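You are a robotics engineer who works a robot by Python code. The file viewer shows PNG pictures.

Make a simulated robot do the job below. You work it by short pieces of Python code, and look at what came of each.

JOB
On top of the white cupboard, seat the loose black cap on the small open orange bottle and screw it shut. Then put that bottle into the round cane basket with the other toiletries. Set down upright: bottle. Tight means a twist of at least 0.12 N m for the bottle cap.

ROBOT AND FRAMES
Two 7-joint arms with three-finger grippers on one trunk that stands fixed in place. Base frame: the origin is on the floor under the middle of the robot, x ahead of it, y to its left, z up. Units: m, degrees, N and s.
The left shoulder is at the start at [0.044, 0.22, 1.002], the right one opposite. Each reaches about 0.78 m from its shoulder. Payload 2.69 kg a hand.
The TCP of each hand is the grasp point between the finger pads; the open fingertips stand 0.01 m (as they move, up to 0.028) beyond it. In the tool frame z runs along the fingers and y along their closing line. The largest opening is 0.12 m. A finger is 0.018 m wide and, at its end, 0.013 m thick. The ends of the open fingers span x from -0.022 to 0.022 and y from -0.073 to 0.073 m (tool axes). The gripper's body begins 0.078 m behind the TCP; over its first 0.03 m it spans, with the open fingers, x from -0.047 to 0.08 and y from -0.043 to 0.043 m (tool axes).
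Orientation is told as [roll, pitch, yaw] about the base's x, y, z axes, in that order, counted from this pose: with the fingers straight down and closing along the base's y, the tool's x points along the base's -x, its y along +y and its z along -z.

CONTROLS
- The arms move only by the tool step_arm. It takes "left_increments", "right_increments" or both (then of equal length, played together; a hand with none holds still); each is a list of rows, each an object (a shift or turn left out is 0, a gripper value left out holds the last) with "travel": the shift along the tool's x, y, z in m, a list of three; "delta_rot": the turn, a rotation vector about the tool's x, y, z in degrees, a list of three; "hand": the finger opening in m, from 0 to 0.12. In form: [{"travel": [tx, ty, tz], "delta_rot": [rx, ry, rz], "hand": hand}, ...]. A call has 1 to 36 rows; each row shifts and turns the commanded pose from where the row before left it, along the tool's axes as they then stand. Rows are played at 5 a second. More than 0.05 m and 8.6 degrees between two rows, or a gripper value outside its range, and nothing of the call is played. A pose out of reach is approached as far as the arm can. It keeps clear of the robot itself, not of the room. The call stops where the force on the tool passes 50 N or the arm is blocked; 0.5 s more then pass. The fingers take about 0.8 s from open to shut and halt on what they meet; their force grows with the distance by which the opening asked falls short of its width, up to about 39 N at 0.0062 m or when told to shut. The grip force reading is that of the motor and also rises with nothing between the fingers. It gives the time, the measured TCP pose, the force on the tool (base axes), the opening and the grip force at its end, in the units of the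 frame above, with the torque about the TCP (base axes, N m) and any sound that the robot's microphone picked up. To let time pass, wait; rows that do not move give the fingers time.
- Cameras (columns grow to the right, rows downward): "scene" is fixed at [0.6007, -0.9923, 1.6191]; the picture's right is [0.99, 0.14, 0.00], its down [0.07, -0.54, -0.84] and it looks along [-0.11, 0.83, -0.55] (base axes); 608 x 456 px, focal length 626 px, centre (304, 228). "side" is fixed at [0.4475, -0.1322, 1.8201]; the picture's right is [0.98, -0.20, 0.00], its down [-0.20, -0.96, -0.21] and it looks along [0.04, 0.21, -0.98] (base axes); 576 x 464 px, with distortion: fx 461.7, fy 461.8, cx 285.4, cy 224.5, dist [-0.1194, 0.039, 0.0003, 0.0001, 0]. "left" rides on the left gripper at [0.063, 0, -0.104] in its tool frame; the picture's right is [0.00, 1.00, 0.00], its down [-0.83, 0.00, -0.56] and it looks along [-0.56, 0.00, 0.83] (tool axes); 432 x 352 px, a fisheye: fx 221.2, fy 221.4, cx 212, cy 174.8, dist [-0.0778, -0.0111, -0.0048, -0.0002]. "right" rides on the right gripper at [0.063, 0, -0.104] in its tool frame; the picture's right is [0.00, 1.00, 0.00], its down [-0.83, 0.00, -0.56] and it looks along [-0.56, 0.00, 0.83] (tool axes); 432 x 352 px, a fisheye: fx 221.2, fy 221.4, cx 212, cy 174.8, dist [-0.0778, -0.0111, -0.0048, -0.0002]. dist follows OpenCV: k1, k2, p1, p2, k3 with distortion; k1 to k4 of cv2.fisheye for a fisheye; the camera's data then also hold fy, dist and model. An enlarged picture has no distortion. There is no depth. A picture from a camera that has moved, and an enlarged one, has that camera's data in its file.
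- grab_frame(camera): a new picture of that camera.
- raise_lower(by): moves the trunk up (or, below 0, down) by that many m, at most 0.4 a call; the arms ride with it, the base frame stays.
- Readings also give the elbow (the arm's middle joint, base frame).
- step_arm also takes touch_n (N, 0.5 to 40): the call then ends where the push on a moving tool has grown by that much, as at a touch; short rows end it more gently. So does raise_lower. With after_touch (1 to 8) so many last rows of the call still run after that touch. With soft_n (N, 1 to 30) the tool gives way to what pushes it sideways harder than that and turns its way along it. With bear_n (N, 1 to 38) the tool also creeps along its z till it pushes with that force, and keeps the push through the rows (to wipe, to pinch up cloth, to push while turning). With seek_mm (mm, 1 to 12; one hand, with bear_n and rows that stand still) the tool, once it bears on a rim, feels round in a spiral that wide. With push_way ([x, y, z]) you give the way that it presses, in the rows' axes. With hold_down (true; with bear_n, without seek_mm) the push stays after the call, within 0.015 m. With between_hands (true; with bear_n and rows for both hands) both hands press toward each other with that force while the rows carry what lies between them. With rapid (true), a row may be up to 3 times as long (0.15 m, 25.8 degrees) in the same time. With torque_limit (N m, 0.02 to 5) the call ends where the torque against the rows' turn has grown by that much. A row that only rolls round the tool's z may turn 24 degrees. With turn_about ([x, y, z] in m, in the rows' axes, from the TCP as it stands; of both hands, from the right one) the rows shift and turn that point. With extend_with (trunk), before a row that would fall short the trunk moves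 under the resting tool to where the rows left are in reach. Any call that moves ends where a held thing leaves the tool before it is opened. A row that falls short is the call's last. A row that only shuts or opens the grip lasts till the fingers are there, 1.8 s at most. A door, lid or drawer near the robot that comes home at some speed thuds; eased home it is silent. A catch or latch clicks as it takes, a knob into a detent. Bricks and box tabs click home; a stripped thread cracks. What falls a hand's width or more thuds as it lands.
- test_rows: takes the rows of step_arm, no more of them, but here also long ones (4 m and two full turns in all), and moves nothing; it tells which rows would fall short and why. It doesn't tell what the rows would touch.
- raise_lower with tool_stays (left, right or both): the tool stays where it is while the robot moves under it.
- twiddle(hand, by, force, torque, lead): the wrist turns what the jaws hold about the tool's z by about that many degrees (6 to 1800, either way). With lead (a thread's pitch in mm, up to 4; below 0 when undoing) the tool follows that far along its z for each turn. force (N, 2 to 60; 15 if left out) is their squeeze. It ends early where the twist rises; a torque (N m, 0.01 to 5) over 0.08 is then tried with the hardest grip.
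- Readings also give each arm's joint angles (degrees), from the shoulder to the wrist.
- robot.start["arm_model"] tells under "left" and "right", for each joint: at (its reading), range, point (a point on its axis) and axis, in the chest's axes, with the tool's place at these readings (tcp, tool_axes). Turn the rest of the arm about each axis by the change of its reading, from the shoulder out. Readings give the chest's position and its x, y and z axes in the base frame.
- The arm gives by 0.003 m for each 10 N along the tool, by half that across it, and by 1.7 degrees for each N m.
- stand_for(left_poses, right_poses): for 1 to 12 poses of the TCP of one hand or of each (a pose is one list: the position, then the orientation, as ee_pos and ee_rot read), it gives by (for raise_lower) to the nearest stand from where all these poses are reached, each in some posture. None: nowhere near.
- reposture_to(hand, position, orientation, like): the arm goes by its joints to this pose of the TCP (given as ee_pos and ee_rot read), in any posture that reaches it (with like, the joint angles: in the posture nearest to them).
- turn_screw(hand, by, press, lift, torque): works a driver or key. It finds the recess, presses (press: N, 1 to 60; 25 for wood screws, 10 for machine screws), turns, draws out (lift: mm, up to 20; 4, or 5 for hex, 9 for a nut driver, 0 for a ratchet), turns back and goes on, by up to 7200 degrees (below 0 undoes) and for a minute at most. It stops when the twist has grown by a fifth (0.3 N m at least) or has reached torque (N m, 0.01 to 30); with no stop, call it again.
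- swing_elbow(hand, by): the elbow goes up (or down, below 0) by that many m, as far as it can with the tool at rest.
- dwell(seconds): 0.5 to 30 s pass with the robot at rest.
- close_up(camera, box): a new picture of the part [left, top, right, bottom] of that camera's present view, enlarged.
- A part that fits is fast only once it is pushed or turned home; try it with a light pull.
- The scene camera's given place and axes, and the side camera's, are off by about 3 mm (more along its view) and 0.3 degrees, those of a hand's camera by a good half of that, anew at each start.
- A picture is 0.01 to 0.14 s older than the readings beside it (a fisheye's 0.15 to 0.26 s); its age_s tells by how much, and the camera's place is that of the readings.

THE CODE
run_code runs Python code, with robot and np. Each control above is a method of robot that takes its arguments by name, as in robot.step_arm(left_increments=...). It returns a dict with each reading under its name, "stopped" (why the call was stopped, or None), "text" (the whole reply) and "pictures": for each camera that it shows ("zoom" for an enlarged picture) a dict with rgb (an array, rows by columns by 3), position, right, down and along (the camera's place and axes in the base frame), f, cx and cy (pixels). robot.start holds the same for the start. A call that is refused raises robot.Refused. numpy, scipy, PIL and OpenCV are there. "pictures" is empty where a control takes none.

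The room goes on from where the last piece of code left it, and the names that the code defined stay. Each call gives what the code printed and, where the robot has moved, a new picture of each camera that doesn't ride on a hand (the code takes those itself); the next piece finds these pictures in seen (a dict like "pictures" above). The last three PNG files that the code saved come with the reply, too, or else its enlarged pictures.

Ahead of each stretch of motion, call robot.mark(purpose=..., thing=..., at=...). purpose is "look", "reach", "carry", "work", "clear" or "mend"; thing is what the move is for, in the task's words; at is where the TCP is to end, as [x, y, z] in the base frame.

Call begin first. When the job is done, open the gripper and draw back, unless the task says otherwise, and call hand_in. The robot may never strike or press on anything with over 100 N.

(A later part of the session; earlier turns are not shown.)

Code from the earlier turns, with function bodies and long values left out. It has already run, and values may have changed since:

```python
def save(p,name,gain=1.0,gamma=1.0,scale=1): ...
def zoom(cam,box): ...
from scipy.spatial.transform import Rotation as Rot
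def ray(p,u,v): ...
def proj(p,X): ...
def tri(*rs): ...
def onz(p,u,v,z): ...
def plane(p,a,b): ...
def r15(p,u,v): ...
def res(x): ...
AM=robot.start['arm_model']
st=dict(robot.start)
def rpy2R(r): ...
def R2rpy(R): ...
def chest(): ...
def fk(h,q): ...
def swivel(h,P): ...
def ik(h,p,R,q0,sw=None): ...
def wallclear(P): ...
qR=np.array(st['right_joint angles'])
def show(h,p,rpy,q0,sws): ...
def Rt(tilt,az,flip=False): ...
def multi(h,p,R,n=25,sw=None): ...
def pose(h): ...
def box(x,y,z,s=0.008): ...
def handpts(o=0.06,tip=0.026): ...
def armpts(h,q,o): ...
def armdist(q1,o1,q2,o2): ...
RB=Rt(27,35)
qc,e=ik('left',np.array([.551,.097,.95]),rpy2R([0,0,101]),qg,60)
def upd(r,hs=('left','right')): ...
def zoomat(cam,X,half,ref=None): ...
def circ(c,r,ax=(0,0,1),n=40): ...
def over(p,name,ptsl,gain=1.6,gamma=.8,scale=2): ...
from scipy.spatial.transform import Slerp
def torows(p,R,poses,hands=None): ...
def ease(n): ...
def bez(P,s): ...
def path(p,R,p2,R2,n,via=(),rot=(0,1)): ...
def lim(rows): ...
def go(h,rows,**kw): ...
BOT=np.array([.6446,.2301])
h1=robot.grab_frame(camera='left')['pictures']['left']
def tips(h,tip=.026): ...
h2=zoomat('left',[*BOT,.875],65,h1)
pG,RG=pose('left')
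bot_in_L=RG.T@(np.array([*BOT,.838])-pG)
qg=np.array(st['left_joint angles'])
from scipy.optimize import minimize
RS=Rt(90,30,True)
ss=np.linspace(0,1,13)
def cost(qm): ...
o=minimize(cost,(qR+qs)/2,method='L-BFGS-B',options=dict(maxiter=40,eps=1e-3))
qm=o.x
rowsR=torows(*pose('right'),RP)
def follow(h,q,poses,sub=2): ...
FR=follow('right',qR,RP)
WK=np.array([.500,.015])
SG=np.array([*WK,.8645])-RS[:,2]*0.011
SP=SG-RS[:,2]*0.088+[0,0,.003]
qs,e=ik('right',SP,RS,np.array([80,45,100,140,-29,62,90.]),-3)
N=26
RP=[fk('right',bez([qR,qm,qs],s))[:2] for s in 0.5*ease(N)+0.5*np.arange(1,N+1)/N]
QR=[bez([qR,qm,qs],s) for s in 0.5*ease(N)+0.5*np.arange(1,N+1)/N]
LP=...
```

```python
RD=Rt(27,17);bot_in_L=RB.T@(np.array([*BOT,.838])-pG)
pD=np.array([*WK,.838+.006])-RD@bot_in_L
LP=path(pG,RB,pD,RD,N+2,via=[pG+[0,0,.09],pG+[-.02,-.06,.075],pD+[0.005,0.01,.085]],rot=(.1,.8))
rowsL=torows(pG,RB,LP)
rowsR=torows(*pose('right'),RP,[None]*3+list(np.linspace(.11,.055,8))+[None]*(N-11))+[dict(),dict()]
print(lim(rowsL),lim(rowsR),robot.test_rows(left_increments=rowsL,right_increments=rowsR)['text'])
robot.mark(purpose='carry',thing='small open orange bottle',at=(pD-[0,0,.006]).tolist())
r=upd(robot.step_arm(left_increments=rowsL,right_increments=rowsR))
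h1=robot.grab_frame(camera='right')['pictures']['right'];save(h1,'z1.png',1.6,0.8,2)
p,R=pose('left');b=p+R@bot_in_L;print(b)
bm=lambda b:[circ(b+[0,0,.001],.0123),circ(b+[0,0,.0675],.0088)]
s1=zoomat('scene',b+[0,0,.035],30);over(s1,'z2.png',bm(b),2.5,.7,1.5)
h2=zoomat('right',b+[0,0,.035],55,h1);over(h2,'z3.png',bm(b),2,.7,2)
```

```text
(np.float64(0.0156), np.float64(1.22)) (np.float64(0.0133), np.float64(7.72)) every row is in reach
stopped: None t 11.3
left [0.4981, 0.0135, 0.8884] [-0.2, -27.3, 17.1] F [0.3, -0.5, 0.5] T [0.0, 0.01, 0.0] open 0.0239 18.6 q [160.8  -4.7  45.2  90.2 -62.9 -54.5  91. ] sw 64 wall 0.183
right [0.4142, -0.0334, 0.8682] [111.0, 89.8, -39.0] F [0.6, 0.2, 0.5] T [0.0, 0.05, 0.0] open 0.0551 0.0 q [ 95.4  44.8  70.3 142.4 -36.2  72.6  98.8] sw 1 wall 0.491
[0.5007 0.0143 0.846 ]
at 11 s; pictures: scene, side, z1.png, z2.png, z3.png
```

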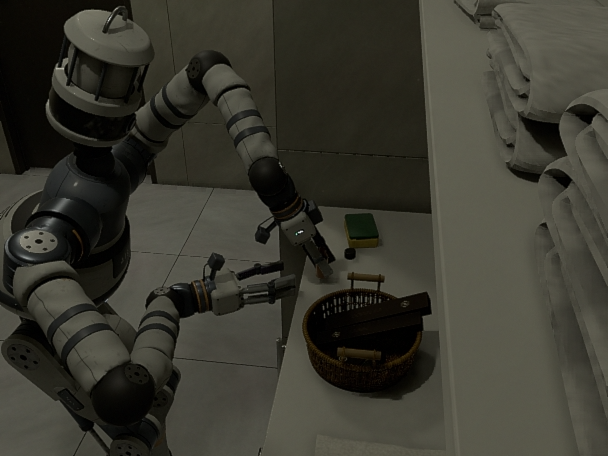

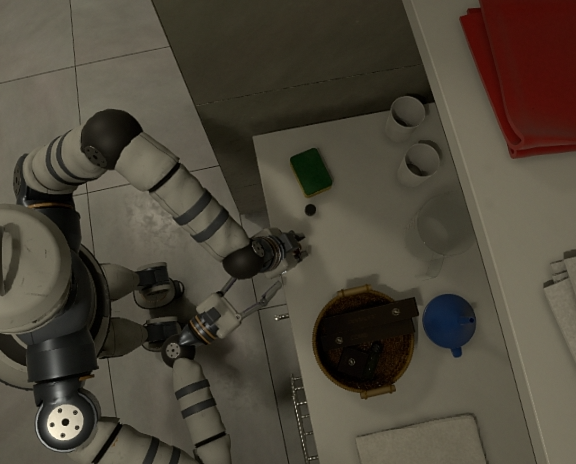

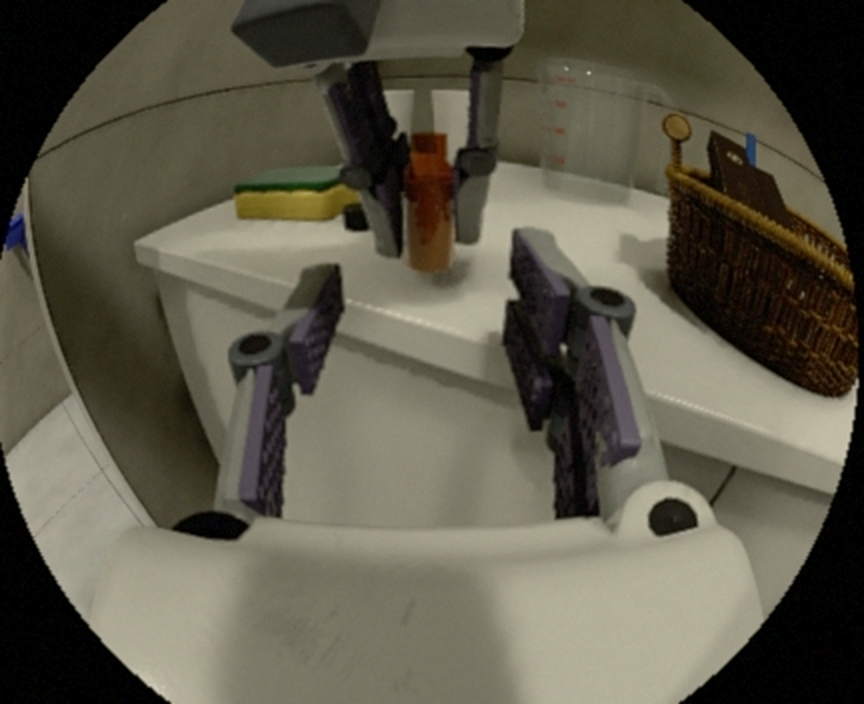

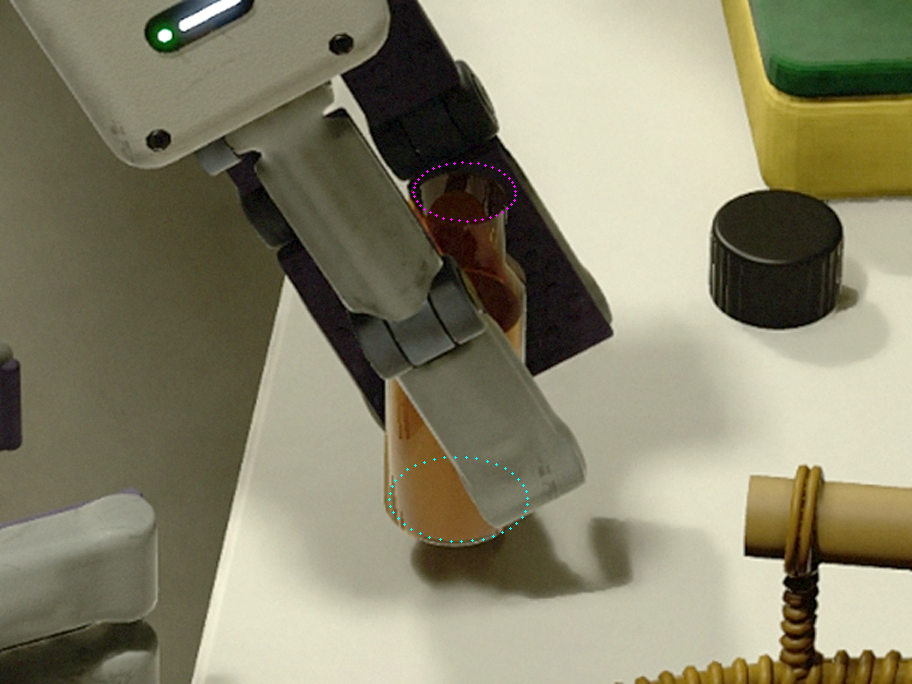

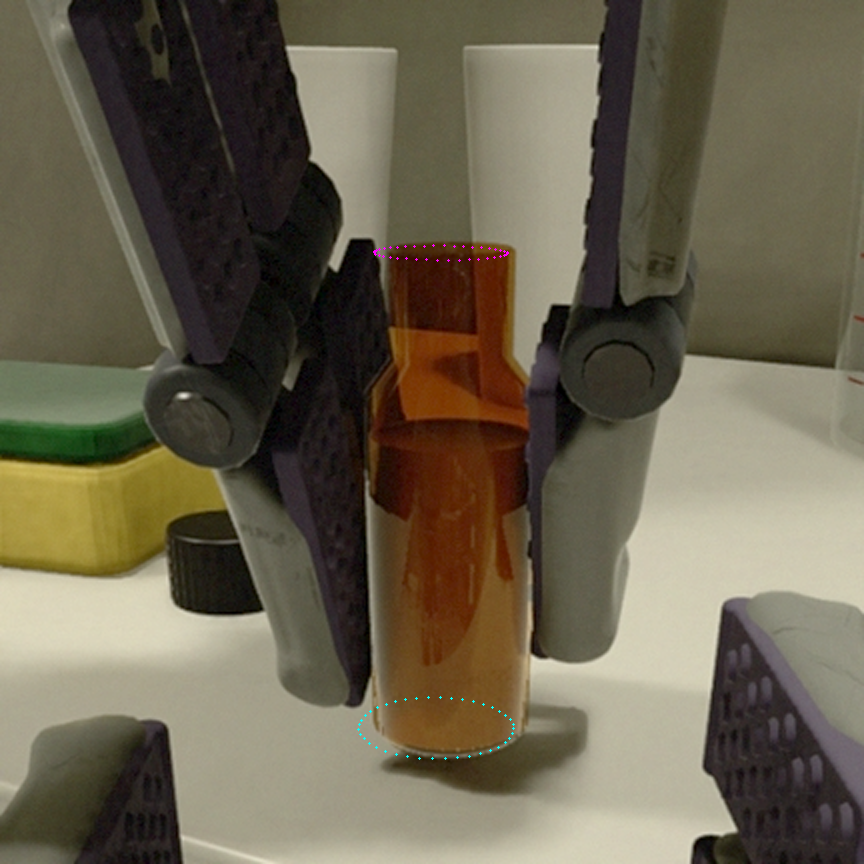

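```python
def vert(h,steps):
    R=pose(h)[1];return [dict(travel=(R.T@[0,0,s]).tolist()) for s in steps]
r=go('left',vert('left',[-.003,-.002,-.0015,-.001,-.001,-.001]),touch_n=2.5)
p,R=pose('left');b=p+R@bot_in_L;print(b)
h2=zoomat('right',b+[0,0,.035],55);over(h2,'z3.png',bm(b),2,.7,2)
```

```text
stopped: stopped in row 5 (left hand): the force on the tool changed by as much as was asked; the commanded pose now lies on the row's line, as far along as the tool got t 12.8
left [0.4955, 0.0109, 0.8808] [-0.2, -27.2, 17.1] F [0.4, 1.0, -0.1] T [0.02, -0.01, 0.01] open 0.0239 18.8 q [160.4  -5.2  44.6  90.7 -63.2 -53.6  91.8] sw 64 wall 0.184
[0.4981 0.0117 0.8384]
at 13 s; pictures: scene, side, z3.png
```

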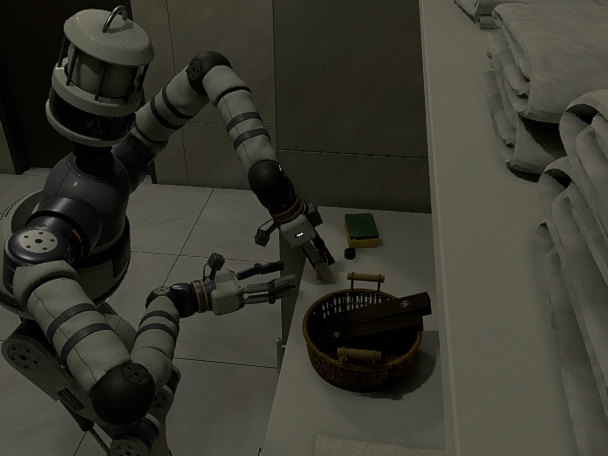

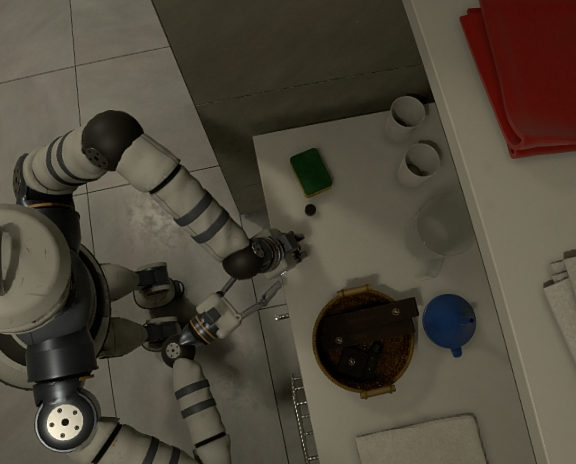

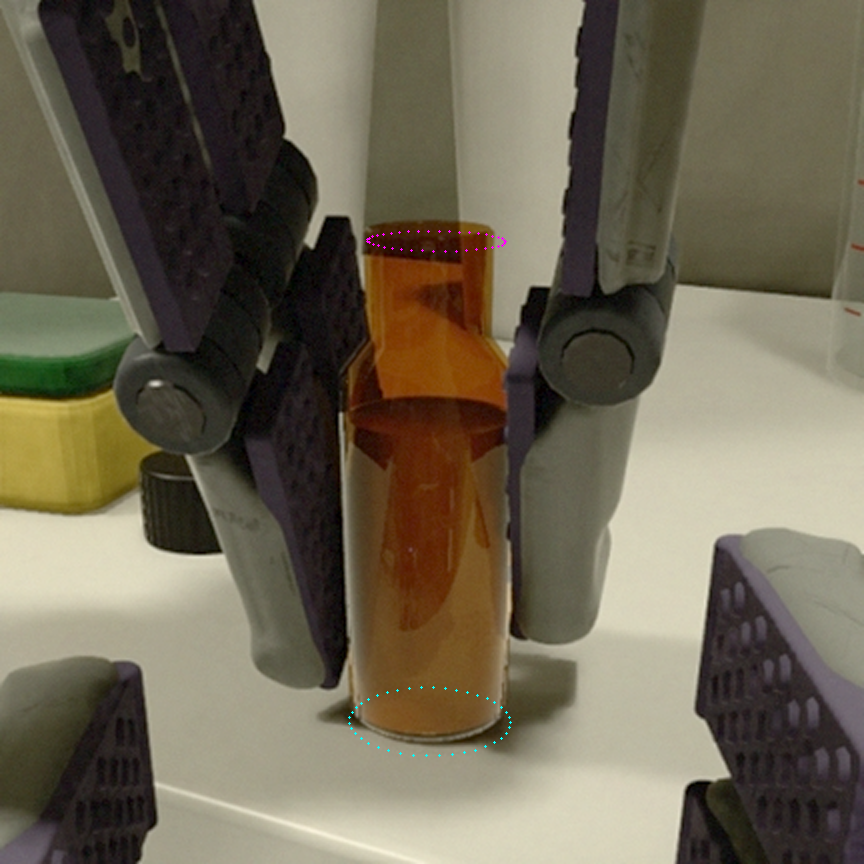

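```python
def fkp(h): return fk(h,np.array(st[h+'_joint angles']))[:2]
print('L cmd',pD,'fk',fkp('left')[0],'read',pose('left')[0]);print('R cmd',SP,'fk',fkp('right')[0],'read',pose('right')[0])
CAP=np.array([.5510,.0973]);RC=rpy2R([0,0,101])
def est(h):
    a,A=fkp(h);b,B=pose(h);return 0.65*a+0.35*b,Slerp([0,1],Rot.from_matrix([A,B]))(0.35).as_matrix()
p,R=est('left');pc=np.array([*CAP,.918])
LP=path(p,R,pc,RC,21,via=[p+[0,0,.11],p+[.012,.004,.115],pc+[0,0,.06]],rot=(.33,1))
# spread the turn evenly over the rows after the fingers are clear
sl=Slerp([0,1],Rot.from_matrix([R,RC]))
up=path(p,R,p+[.004,.001,.072],R,5);p1=up[-1][0]
up=[(p+(p1-p)*s,R) for s in(.1,.3,.55,.8,1)]
arc=path(p1,R,pc,RC,14,via=[p1+[.003,.002,.03],pc+[0,0,.06]])
arc=[(bez([p1,p1+[.003,.002,.03],pc+[0,0,.06],pc],1-(1-s)**1.3),sl(0.5*e+0.5*s).as_matrix()) for s,e in zip(np.arange(1,15)/14,ease(14))]
LP=up+arc
rowsL=torows(p,R,LP)
pr,Rr=est('right');SG=np.array([.4995,.0135,.8645])-RS[:,2]*0.011
RP2=path(pr,Rr,SG,RS,10);rowsR=[dict()]*9+torows(pr,Rr,RP2)
FL=follow('left',np.array(st['left_joint angles']),LP,1);FR=follow('right',np.array(st['right_joint angles']),[(pr,Rr)]*9+RP2,1)
d=[armdist(a[0],.046,b[0],.055) for a,b in zip(FL,FR)];print(lim(rowsL),lim(rowsR),np.round(d,3),FL[-1][0].round(0))
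t=robot.test_rows(left_increments=rowsL,right_increments=rowsR)['text'];print(t)
assert min(d)>0.025 and t.startswith('every')
robot.mark(purpose='clear',thing='small open orange bottle',at=p.tolist())
go('left',[dict(hand=.046)])
robot.mark(purpose='reach',thing='loose black cap',at=[*CAP,.868])
r=upd(robot.step_arm(left_increments=rowsL,right_increments=rowsR))
print('L fk',fkp('left')[0],'R fk',fkp('right')[0],SG)
b=np.array([.4995,.0135,.838])
cm=lambda c,z:[circ([*c,z],.0127),circ([*c,z+.0145],.0127)]
h1=zoomat('left',[*CAP,.86],65);over(h1,'z1.png',cm(CAP,.838)+[tips('left',.0275)],2,.7,2)
s1=zoomat('scene',[.52,.05,.87],40);over(s1,'z2.png',bm(b)+[tips('left',.0275),tips('right',.027)],2.5,.7,1.5)
h2=zoomat('right',b+[0,0,.035],75);over(h2,'z3.png',bm(b)+[tips('right',.027)],2,.7,2)
```

```text
L cmd [0.4976 0.0141 0.8864] fk [0.497  0.0125 0.8802] read [0.4955 0.0109 0.8808]
R cmd [ 0.4143 -0.0345  0.8675] fk [ 0.4136 -0.0335  0.8688] read [ 0.4126 -0.0339  0.87  ]
(np.float64(0.018), np.float64(7.24)) (np.float64(0.0115), np.float64(0.01)) [0.044 0.051 0.06  0.069 0.076 0.084 0.091 0.096 0.101 0.102 0.1   0.095
 0.089 0.081 0.071 0.061 0.051 0.042 0.036] [145.   0.  39.  45. -32. -85. 127.]
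every row is in reach
stopped: None t 13.6
left [0.4955, 0.0109, 0.8808] [-0.2, -27.2, 17.1] F [0.2, -0.8, -0.3] T [-0.01, -0.01, 0.01] open 0.0459 0.1 q [160.4  -5.2  44.6  90.7 -63.2 -53.6  91.8] sw 64 wall 0.184
stopped: None t 17.9
left [0.5513, 0.0988, 0.9171] [-0.2, 0.2, 101.0] F [-1.0, 0.4, 0.0] T [0.02, 0.01, -0.01] open 0.0459 0.2 q [144.3   2.   43.6  45.6 -37.2 -85.6 129. ] sw 51 wall 0.128
right [0.4896, 0.0079, 0.8638] [103.3, 89.9, -46.6] F [0.2, 0.4, -0.6] T [0.0, 0.03, 0.0] open 0.0551 0.1 q [ 98.6  34.8  75.  124.3 -29.2  64.1 103. ] sw 2 wall 0.435
L fk [0.5509 0.0992 0.9174] R fk [0.4889 0.0086 0.8637] [0.49   0.008  0.8645]
at 18 s; pictures: scene, side, z1.png, z2.png, z3.png
```

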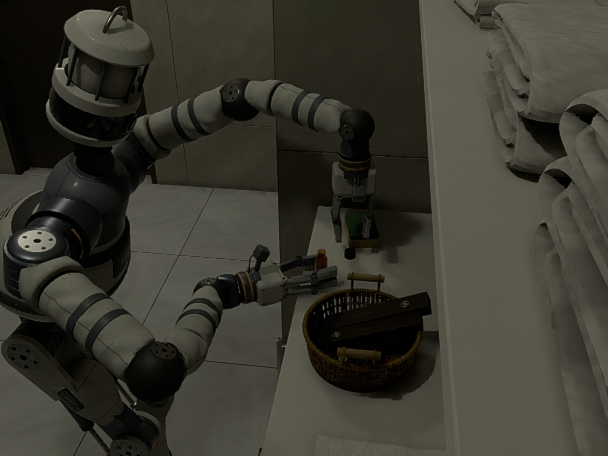

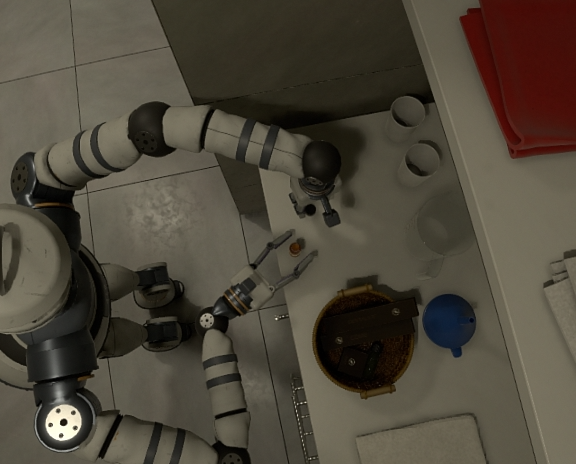

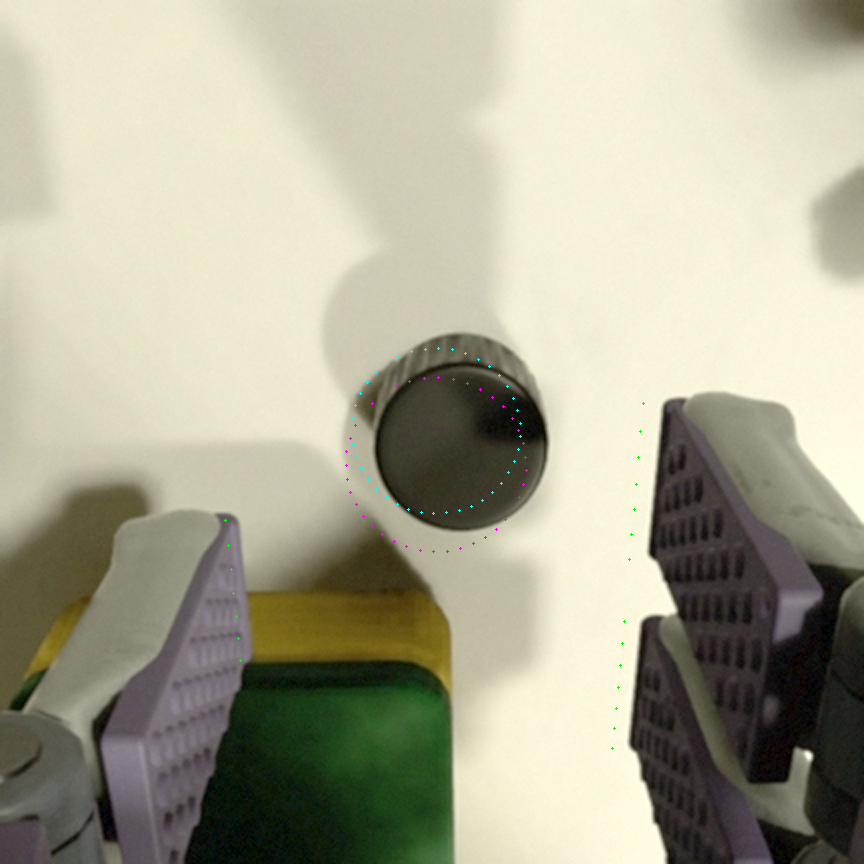

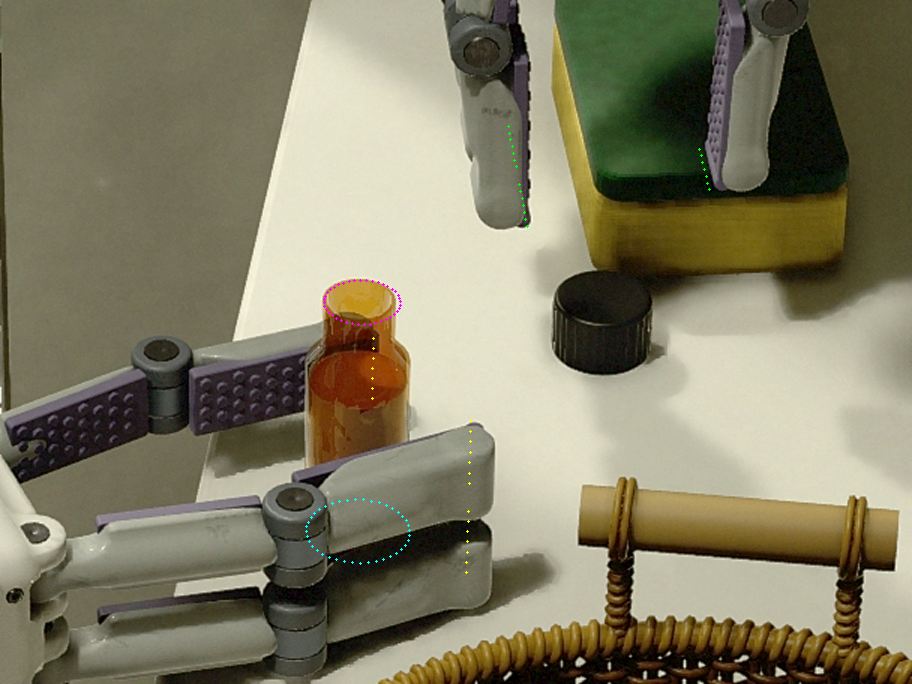

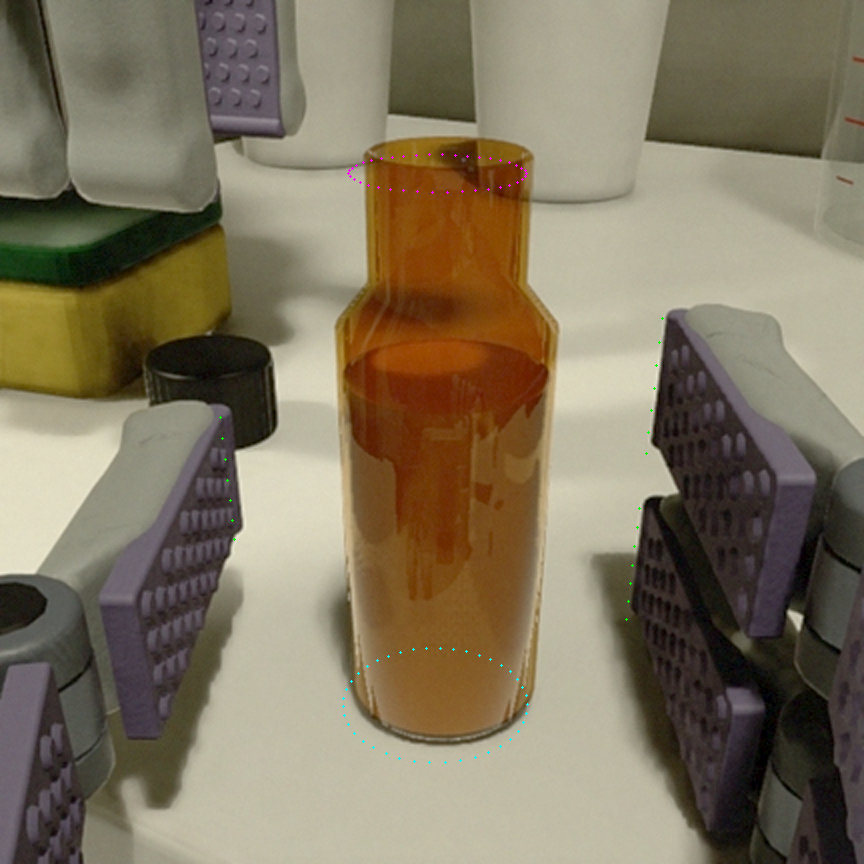

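```python
p,R=est('left');pc=np.array([.5499,.0962,.8705])
rowsL=torows(p,R,path(p,R,pc,R,6));rowsR=[dict(hand=h) for h in(.046,.038,.031,.026,.020,.012)]
r=upd(robot.step_arm(left_increments=rowsL,right_increments=rowsR))
print('L fk',fkp('left')[0],'R fk',fkp('right')[0])
p,R=pose('left')
h1=zoomat('left',[*CAP,.85],55);over(h1,'z1.png',cm((p+R[:,2]*.025)[:2],.839)+[tips('left',.0275)],2,.7,2)
s1=zoomat('scene',[.53,.06,.86],32);over(s1,'z2.png',bm(b)+[tips('left',.0275)],2.5,.7,1.5)
h2=zoomat('right',[.52,.05,.87],60);over(h2,'z3.png',bm(b)+[tips('left',.0275)],2,.7,2)
```

```text
stopped: None t 19.5
left [0.5497, 0.0959, 0.8698] [-0.2, 0.1, 100.9] F [-0.1, -0.1, -0.1] T [0.0, -0.01, 0.0] open 0.0459 0.1 q [142.3   2.9  41.5  52.4 -37.7 -77.8 131.2] sw 53 wall 0.122
right [0.4896, 0.0079, 0.8638] [91.3, 89.8, -58.5] F [0.2, 0.6, 0.7] T [0.03, -0.04, 0.0] open 0.0226 36.6 q [ 98.6  34.8  75.  124.3 -29.1  64.1 103. ] sw 2 wall 0.435
L fk [0.5493 0.0964 0.8704] R fk [0.489  0.0086 0.8632]
at 20 s; pictures: scene, side, z1.png, z2.png, z3.png
```

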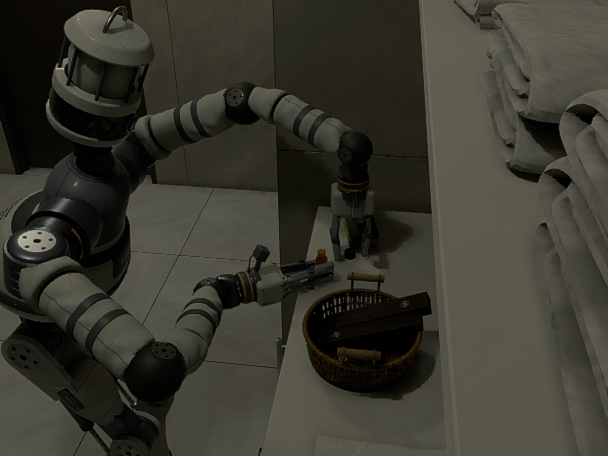

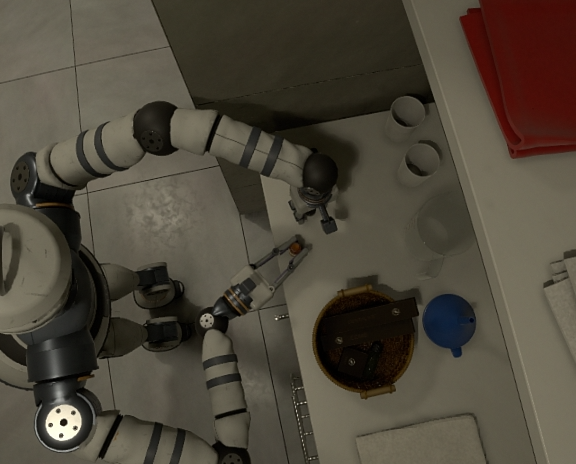

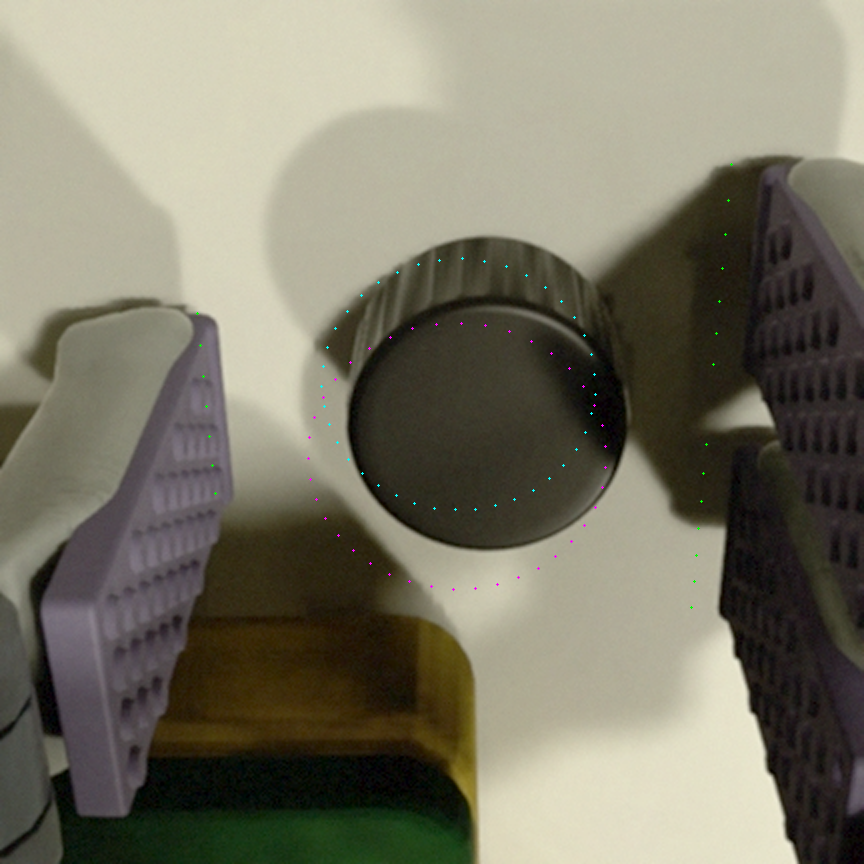

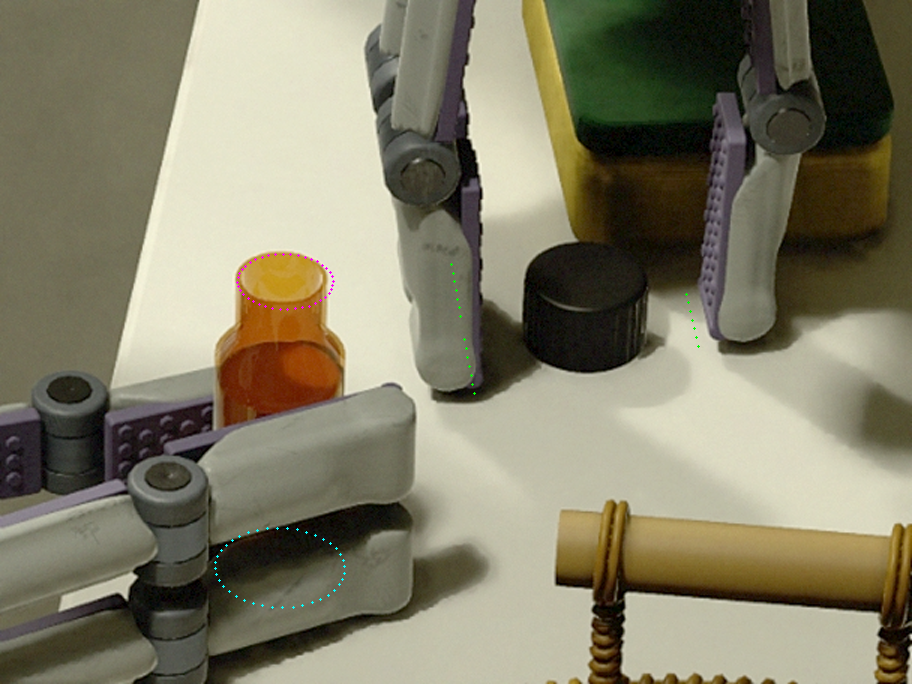

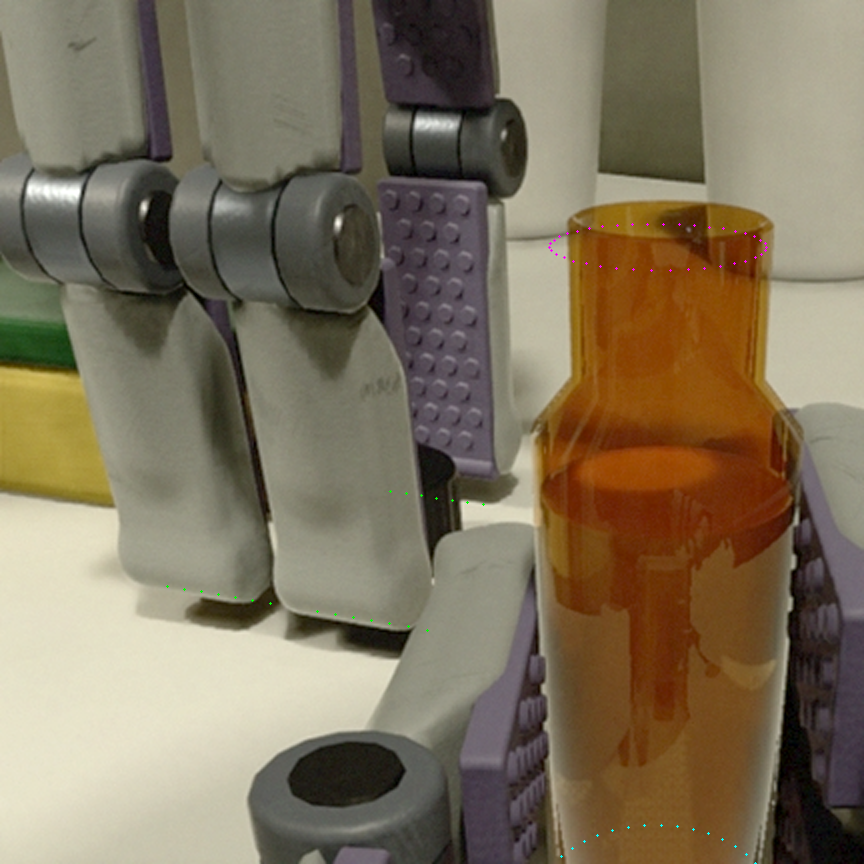

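```python
def rs(p,u,v,s): return ray(p,u/s,v/s)
ct,e1=tri(rs(s1,586,277,1.5),rs(h1,488,424,2))
f1,e2=tri(rs(s1,711,339,1.5),rs(h1,215,316,2))
f2,e3=tri(rs(s1,482,386,1.5),rs(h1,762,168,2))
p,R=pose('left')
for n,X,e in(('cap top',ct,e1),('single x+9',f1,e2),('double x+22',f2,e3)):print(n,X,R.T@(X-p),e)
print(R.T@(tri(rs(h2,494,477,2),rs(h1,215,316,2))[0]-p))
d1=zoomat('side',[*CAP,.86],24);save(d1,'z1.png',2,.7,1.5)
d2=zoomat('side',[.4995,.0135,.89],20);over(d2,'z2.png',bm(b),2,.7,1.5)
```

```text
cap top [0.5499 0.0892 0.8587] [0.0066 0.0011 0.0111] [0.0015, 0.0015]
single x+9 [0.5744 0.091  0.8441] [ 0.0094 -0.0233  0.0258] [0.0022, 0.0022]
double x+22 [0.5314 0.0684 0.8458] [0.0235 0.0232 0.024 ] [0.0018, 0.0018]
[ 0.012  -0.0205  0.0212]
at 20 s; pictures: z1.png, z2.png
```

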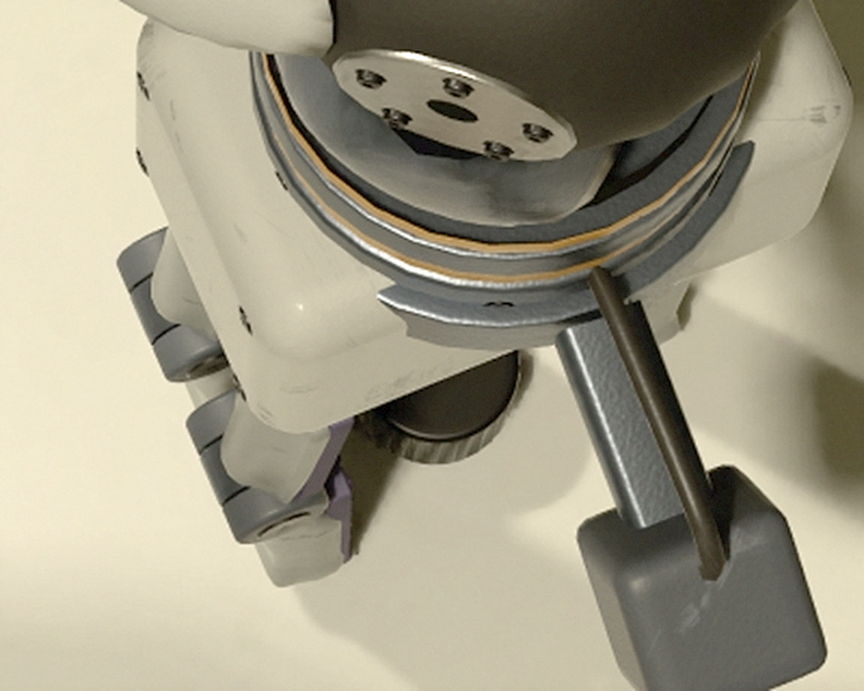

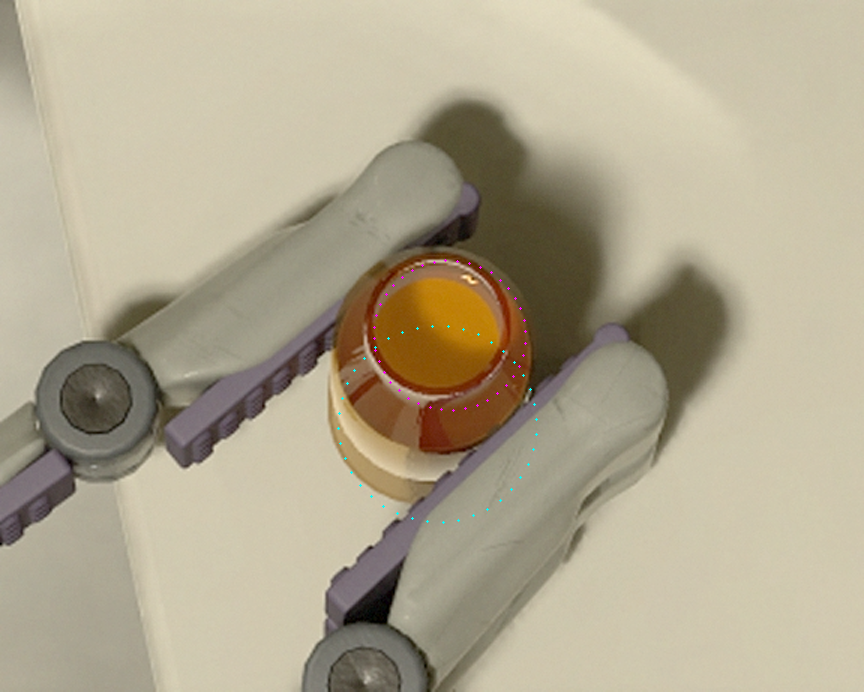

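```python
f2,e=tri(rs(s1,480,387,1.5),rs(d1,350,558,1.5));c0=np.array([.5508,.0975,.8527])
print(f2,e,'cap top rel. to tool axis at tip level',R.T@(c0-f2)+[.022,.023,0])
k,e=tri(rs(s1,422,178,1.5),rs(d1,281,521,1.5));print('knuckle',k,e,R.T@(k-p),R.T@(c0-k))
print('mouth',tri(rs(s1,281,277,1.5),rs(d2,440,325,1.5)))
print('mouth R',tri(rs(h2,671,219,2),rs(d2,440,325,1.5)))
print('knuckle R',tri(rs(h2,353,244,2),rs(d1,281,521,1.5)))
e1=zoomat('scene',[.54,.085,.848],13);save(e1,'z1.png',2.5,.6,1.5)
e2=zoomat('side',[.54,.085,.848],13);save(e2,'z2.png',2.5,.6,1.5)
```

```text
[0.5323 0.0732 0.8413] [0.0001, 0.0001] cap top rel. to tool axis at tip level [ 0.0017  0.0002 -0.0113]
knuckle [0.5196 0.0699 0.8921] [0.0003, 0.0003] [ 0.0199  0.0344 -0.0224] [-0.0213 -0.0357  0.0395]
mouth (array([0.4986, 0.0149, 0.9053]), [0.0, 0.0])
mouth R (array([0.4991, 0.0135, 0.9077]), [0.0012, 0.0012])
knuckle R (array([0.5201, 0.0675, 0.8966]), [0.0018, 0.0018])
at 20 s; pictures: z1.png, z2.png
```

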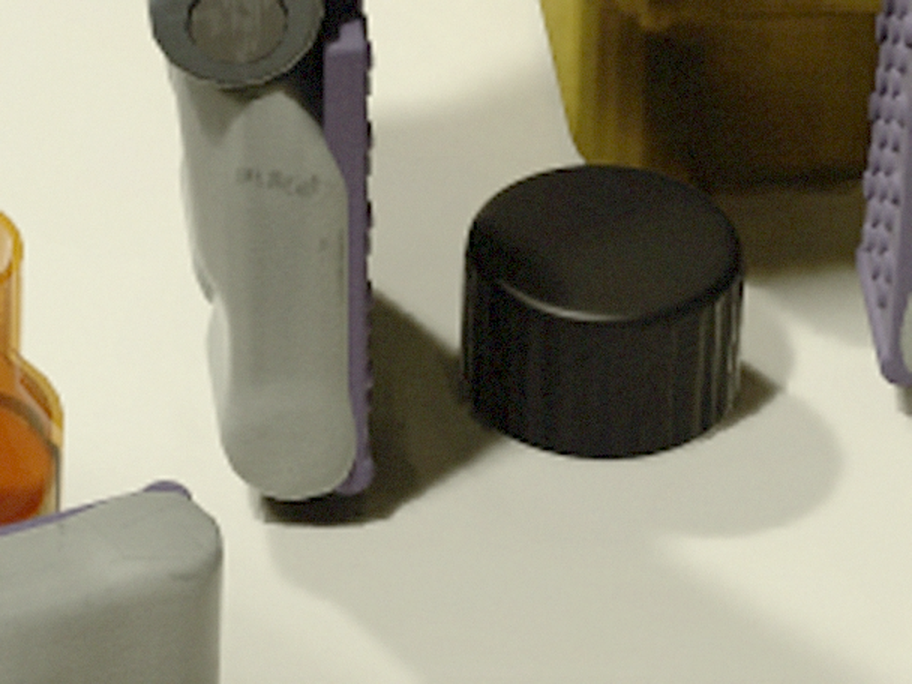

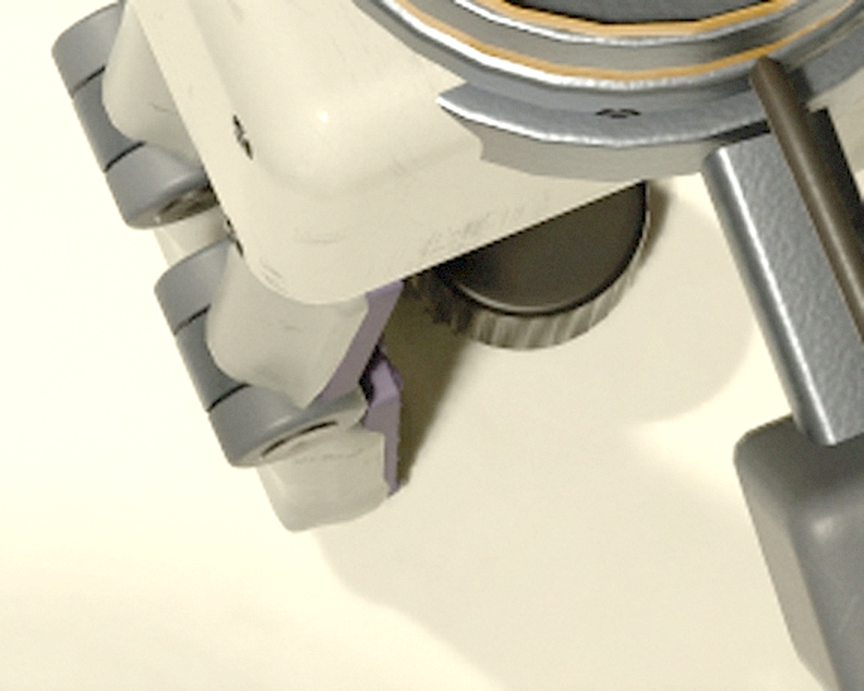

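```python
r=go('left',[dict(travel=[.0012,0,-.0003],hand=.040),dict(travel=[.0009,0,-.0002],hand=.034),dict(hand=.029),dict(hand=.020),dict()])
assert .021<st['left_opening']<.027
k0=zoomat('left',[*CAP,.85],55);pk0=pose('left')
p,R=est('left');RC2=rpy2R([0,0,108])
p2=p+[-.0522,-.0826,.0668+.006]
LP=path(p,R,p2,RC2,13,via=[p+[0,0,.08],p+[-.005,-.01,.10],p2+[0,0,.028]],rot=(.3,1))
print(np.array([a-p for a,_ in LP]).round(3).T)
robot.mark(purpose='carry',thing='loose black cap',at=(p2-[0,0,.016]).tolist())
r=go('left',torows(p,R,LP));print('fk',fkp('left')[0],p2)
M=np.array([.4986,.0149,.9053])
k1=zoomat('left',M+[0,0,.012],55);save(k1,'z1.png',2,.7,2)
s1=zoomat('scene',M+[0,0,.005],18);over(s1,'z2.png',[circ(M,.0085)]+cm(M[:2],M[2]+.006),2.5,.6,1.5)
d1=zoomat('side',M+[0,0,.005],18);over(d1,'z3.png',[circ(M,.0085)]+cm(M[:2],M[2]+.006),2.5,.6,1.5)
```

```text
stopped: None t 21.3
left [0.5513, 0.0941, 0.8712] [-0.2, 0.1, 101.2] F [-0.4, 0.3, 0.7] T [0.0, 0.04, -0.01] open 0.0239 18.4 q [142.    2.4  41.5  51.3 -37.4 -78.3 131.2] sw 53 wall 0.124
[[-0.    -0.    -0.    -0.001 -0.004 -0.008 -0.015 -0.024 -0.033 -0.041
  -0.047 -0.051 -0.052]
 [-0.    -0.    -0.001 -0.002 -0.006 -0.014 -0.025 -0.039 -0.053 -0.065
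  -0.075 -0.081 -0.083]
 [ 0.007  0.016  0.029  0.044  0.059  0.074  0.085  0.09   0.092  0.09
   0.086  0.079  0.073]]
stopped: None t 24.4
left [0.499, 0.0113, 0.9446] [0.1, 0.1, 108.0] F [0.4, 0.0, -0.3] T [0.01, 0.02, -0.03] open 0.0239 18.0 q [152.   -5.8  45.6  52.9 -30.8 -84.7 147.1] sw 57 wall 0.175
fk [0.498  0.0119 0.9439] [0.4985 0.0117 0.9441]
at 24 s; pictures: scene, side, z1.png, z2.png, z3.png
```

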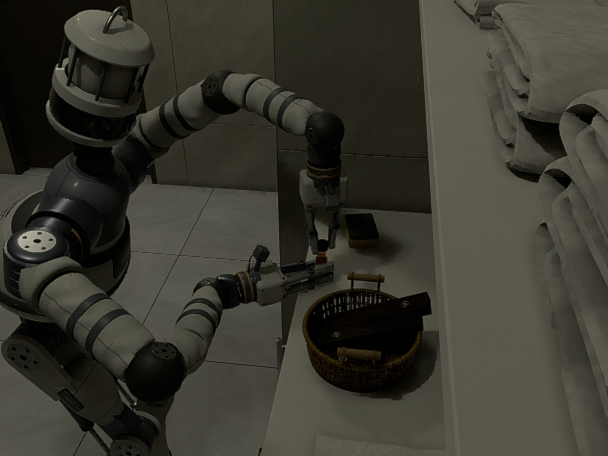

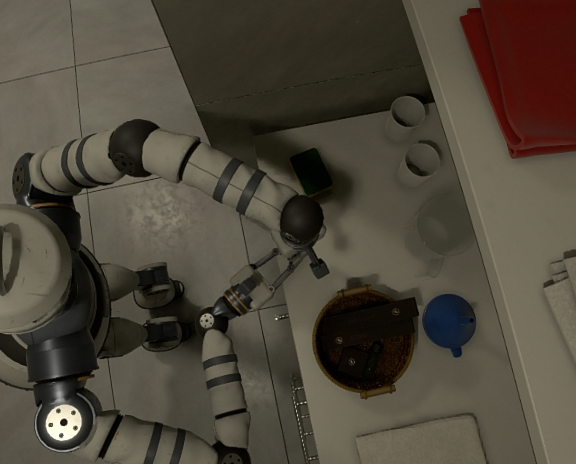

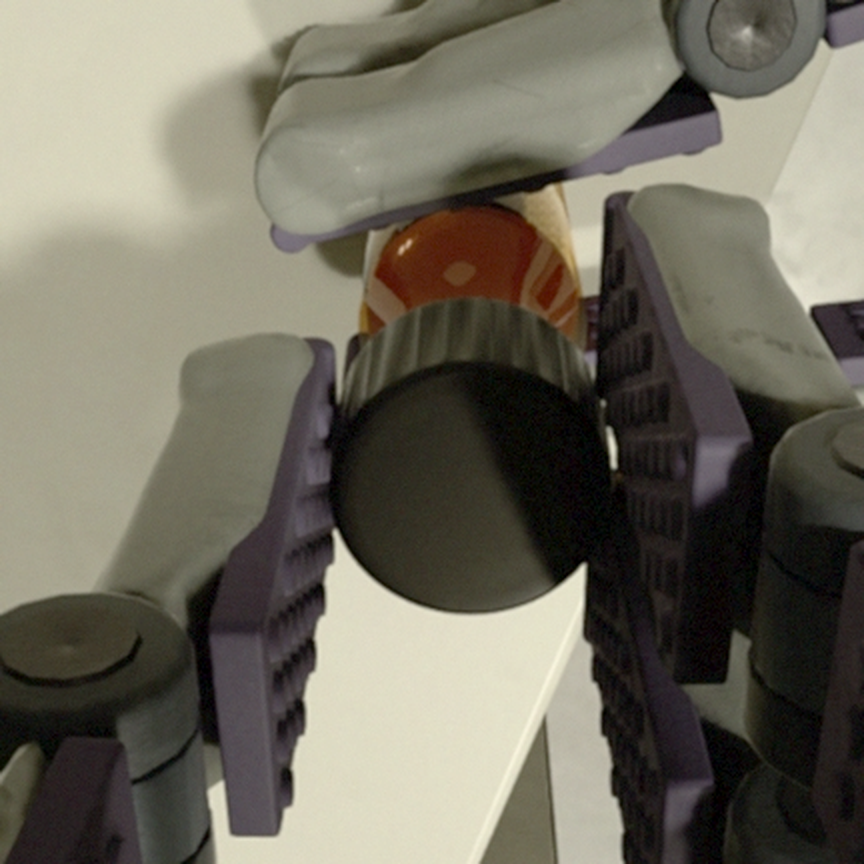

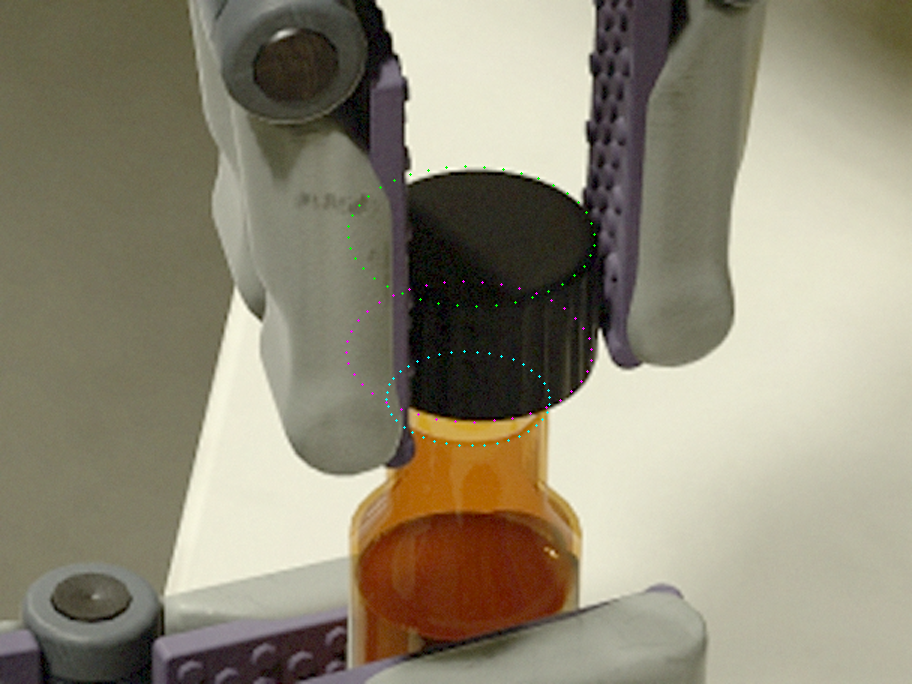

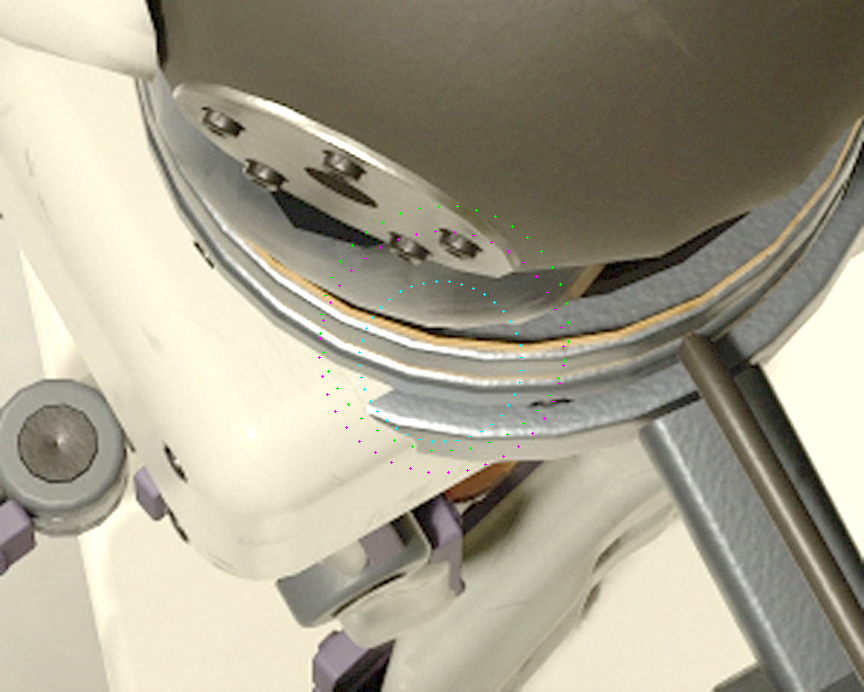

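```python
h2=zoomat('right',M+[0,0,.008],48)
Mr=tri(rs(h2,0,0,2),rs(h2,1,1,2))[0] if False else None
over(h2,'z1.png',[circ(M,.0085)]+cm(M[:2],M[2]+.006),2,.7,2)
```

```text
at 24 s; pictures: z1.png
```

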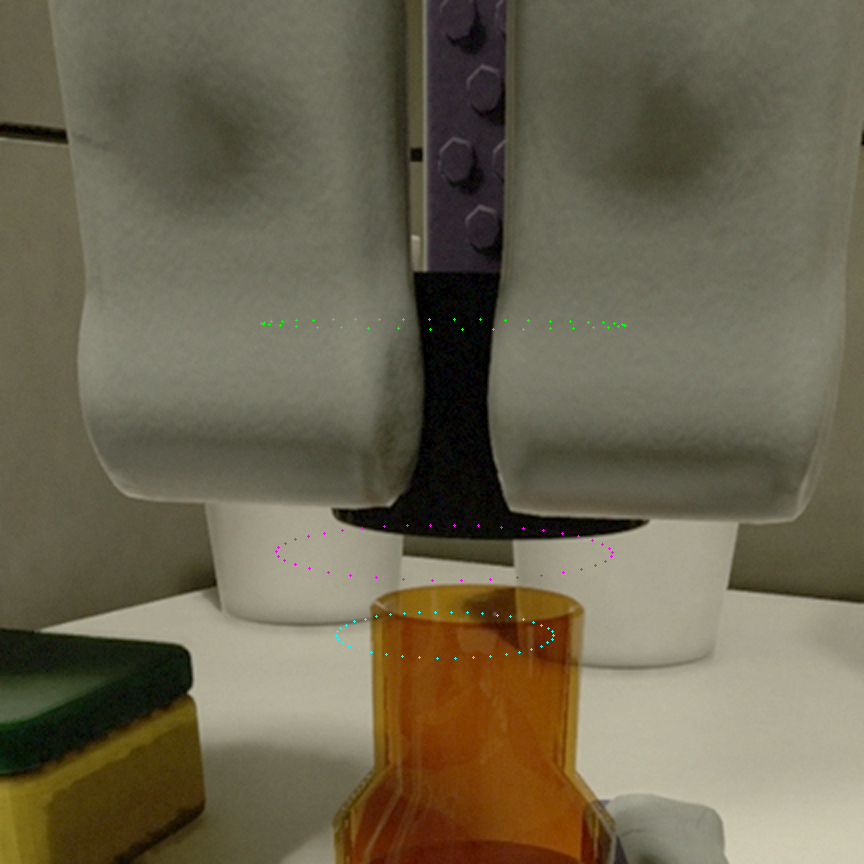

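```python
p,R=est('left');zh=p[2]
rows=[dict(travel=(R.T@[-.0006,.0008,-.003]).tolist())]+vert('left',[-.003,-.002]+[-.0015]*9)
r=go('left',rows,touch_n=3);print('fk',fkp('left')[0],'down',zh-est('left')[0][2]);print(st['right_ft_force'])
def look():
    global h2,s1
    h2=zoomat('right',M+[0,0,.0],48);over(h2,'z1.png',[circ(M,.0085)],2,.7,2)
    s1=zoomat('scene',M+[0,0,-.01],24);over(s1,'z2.png',[circ(M,.0085)],2.5,.6,1.5)
look()
```

```text
stopped: stopped in row 10 (left hand): the force on the tool changed by as much as was asked; the commanded pose now lies on the row's line, as far along as the tool got t 26.9
left [0.4991, 0.0121, 0.9311] [0.0, 0.1, 108.0] F [-0.6, 0.6, -0.5] T [0.01, -0.06, 0.07] open 0.0239 17.5 q [151.8  -5.3  44.8  55.9 -30.9 -81.8 147.7] sw 58 wall 0.172
fk [0.4972 0.0126 0.9296] down 0.013988788177614064
[-0.6, 0.0, 0.2]
at 27 s; pictures: scene, side, z1.png, z2.png
```

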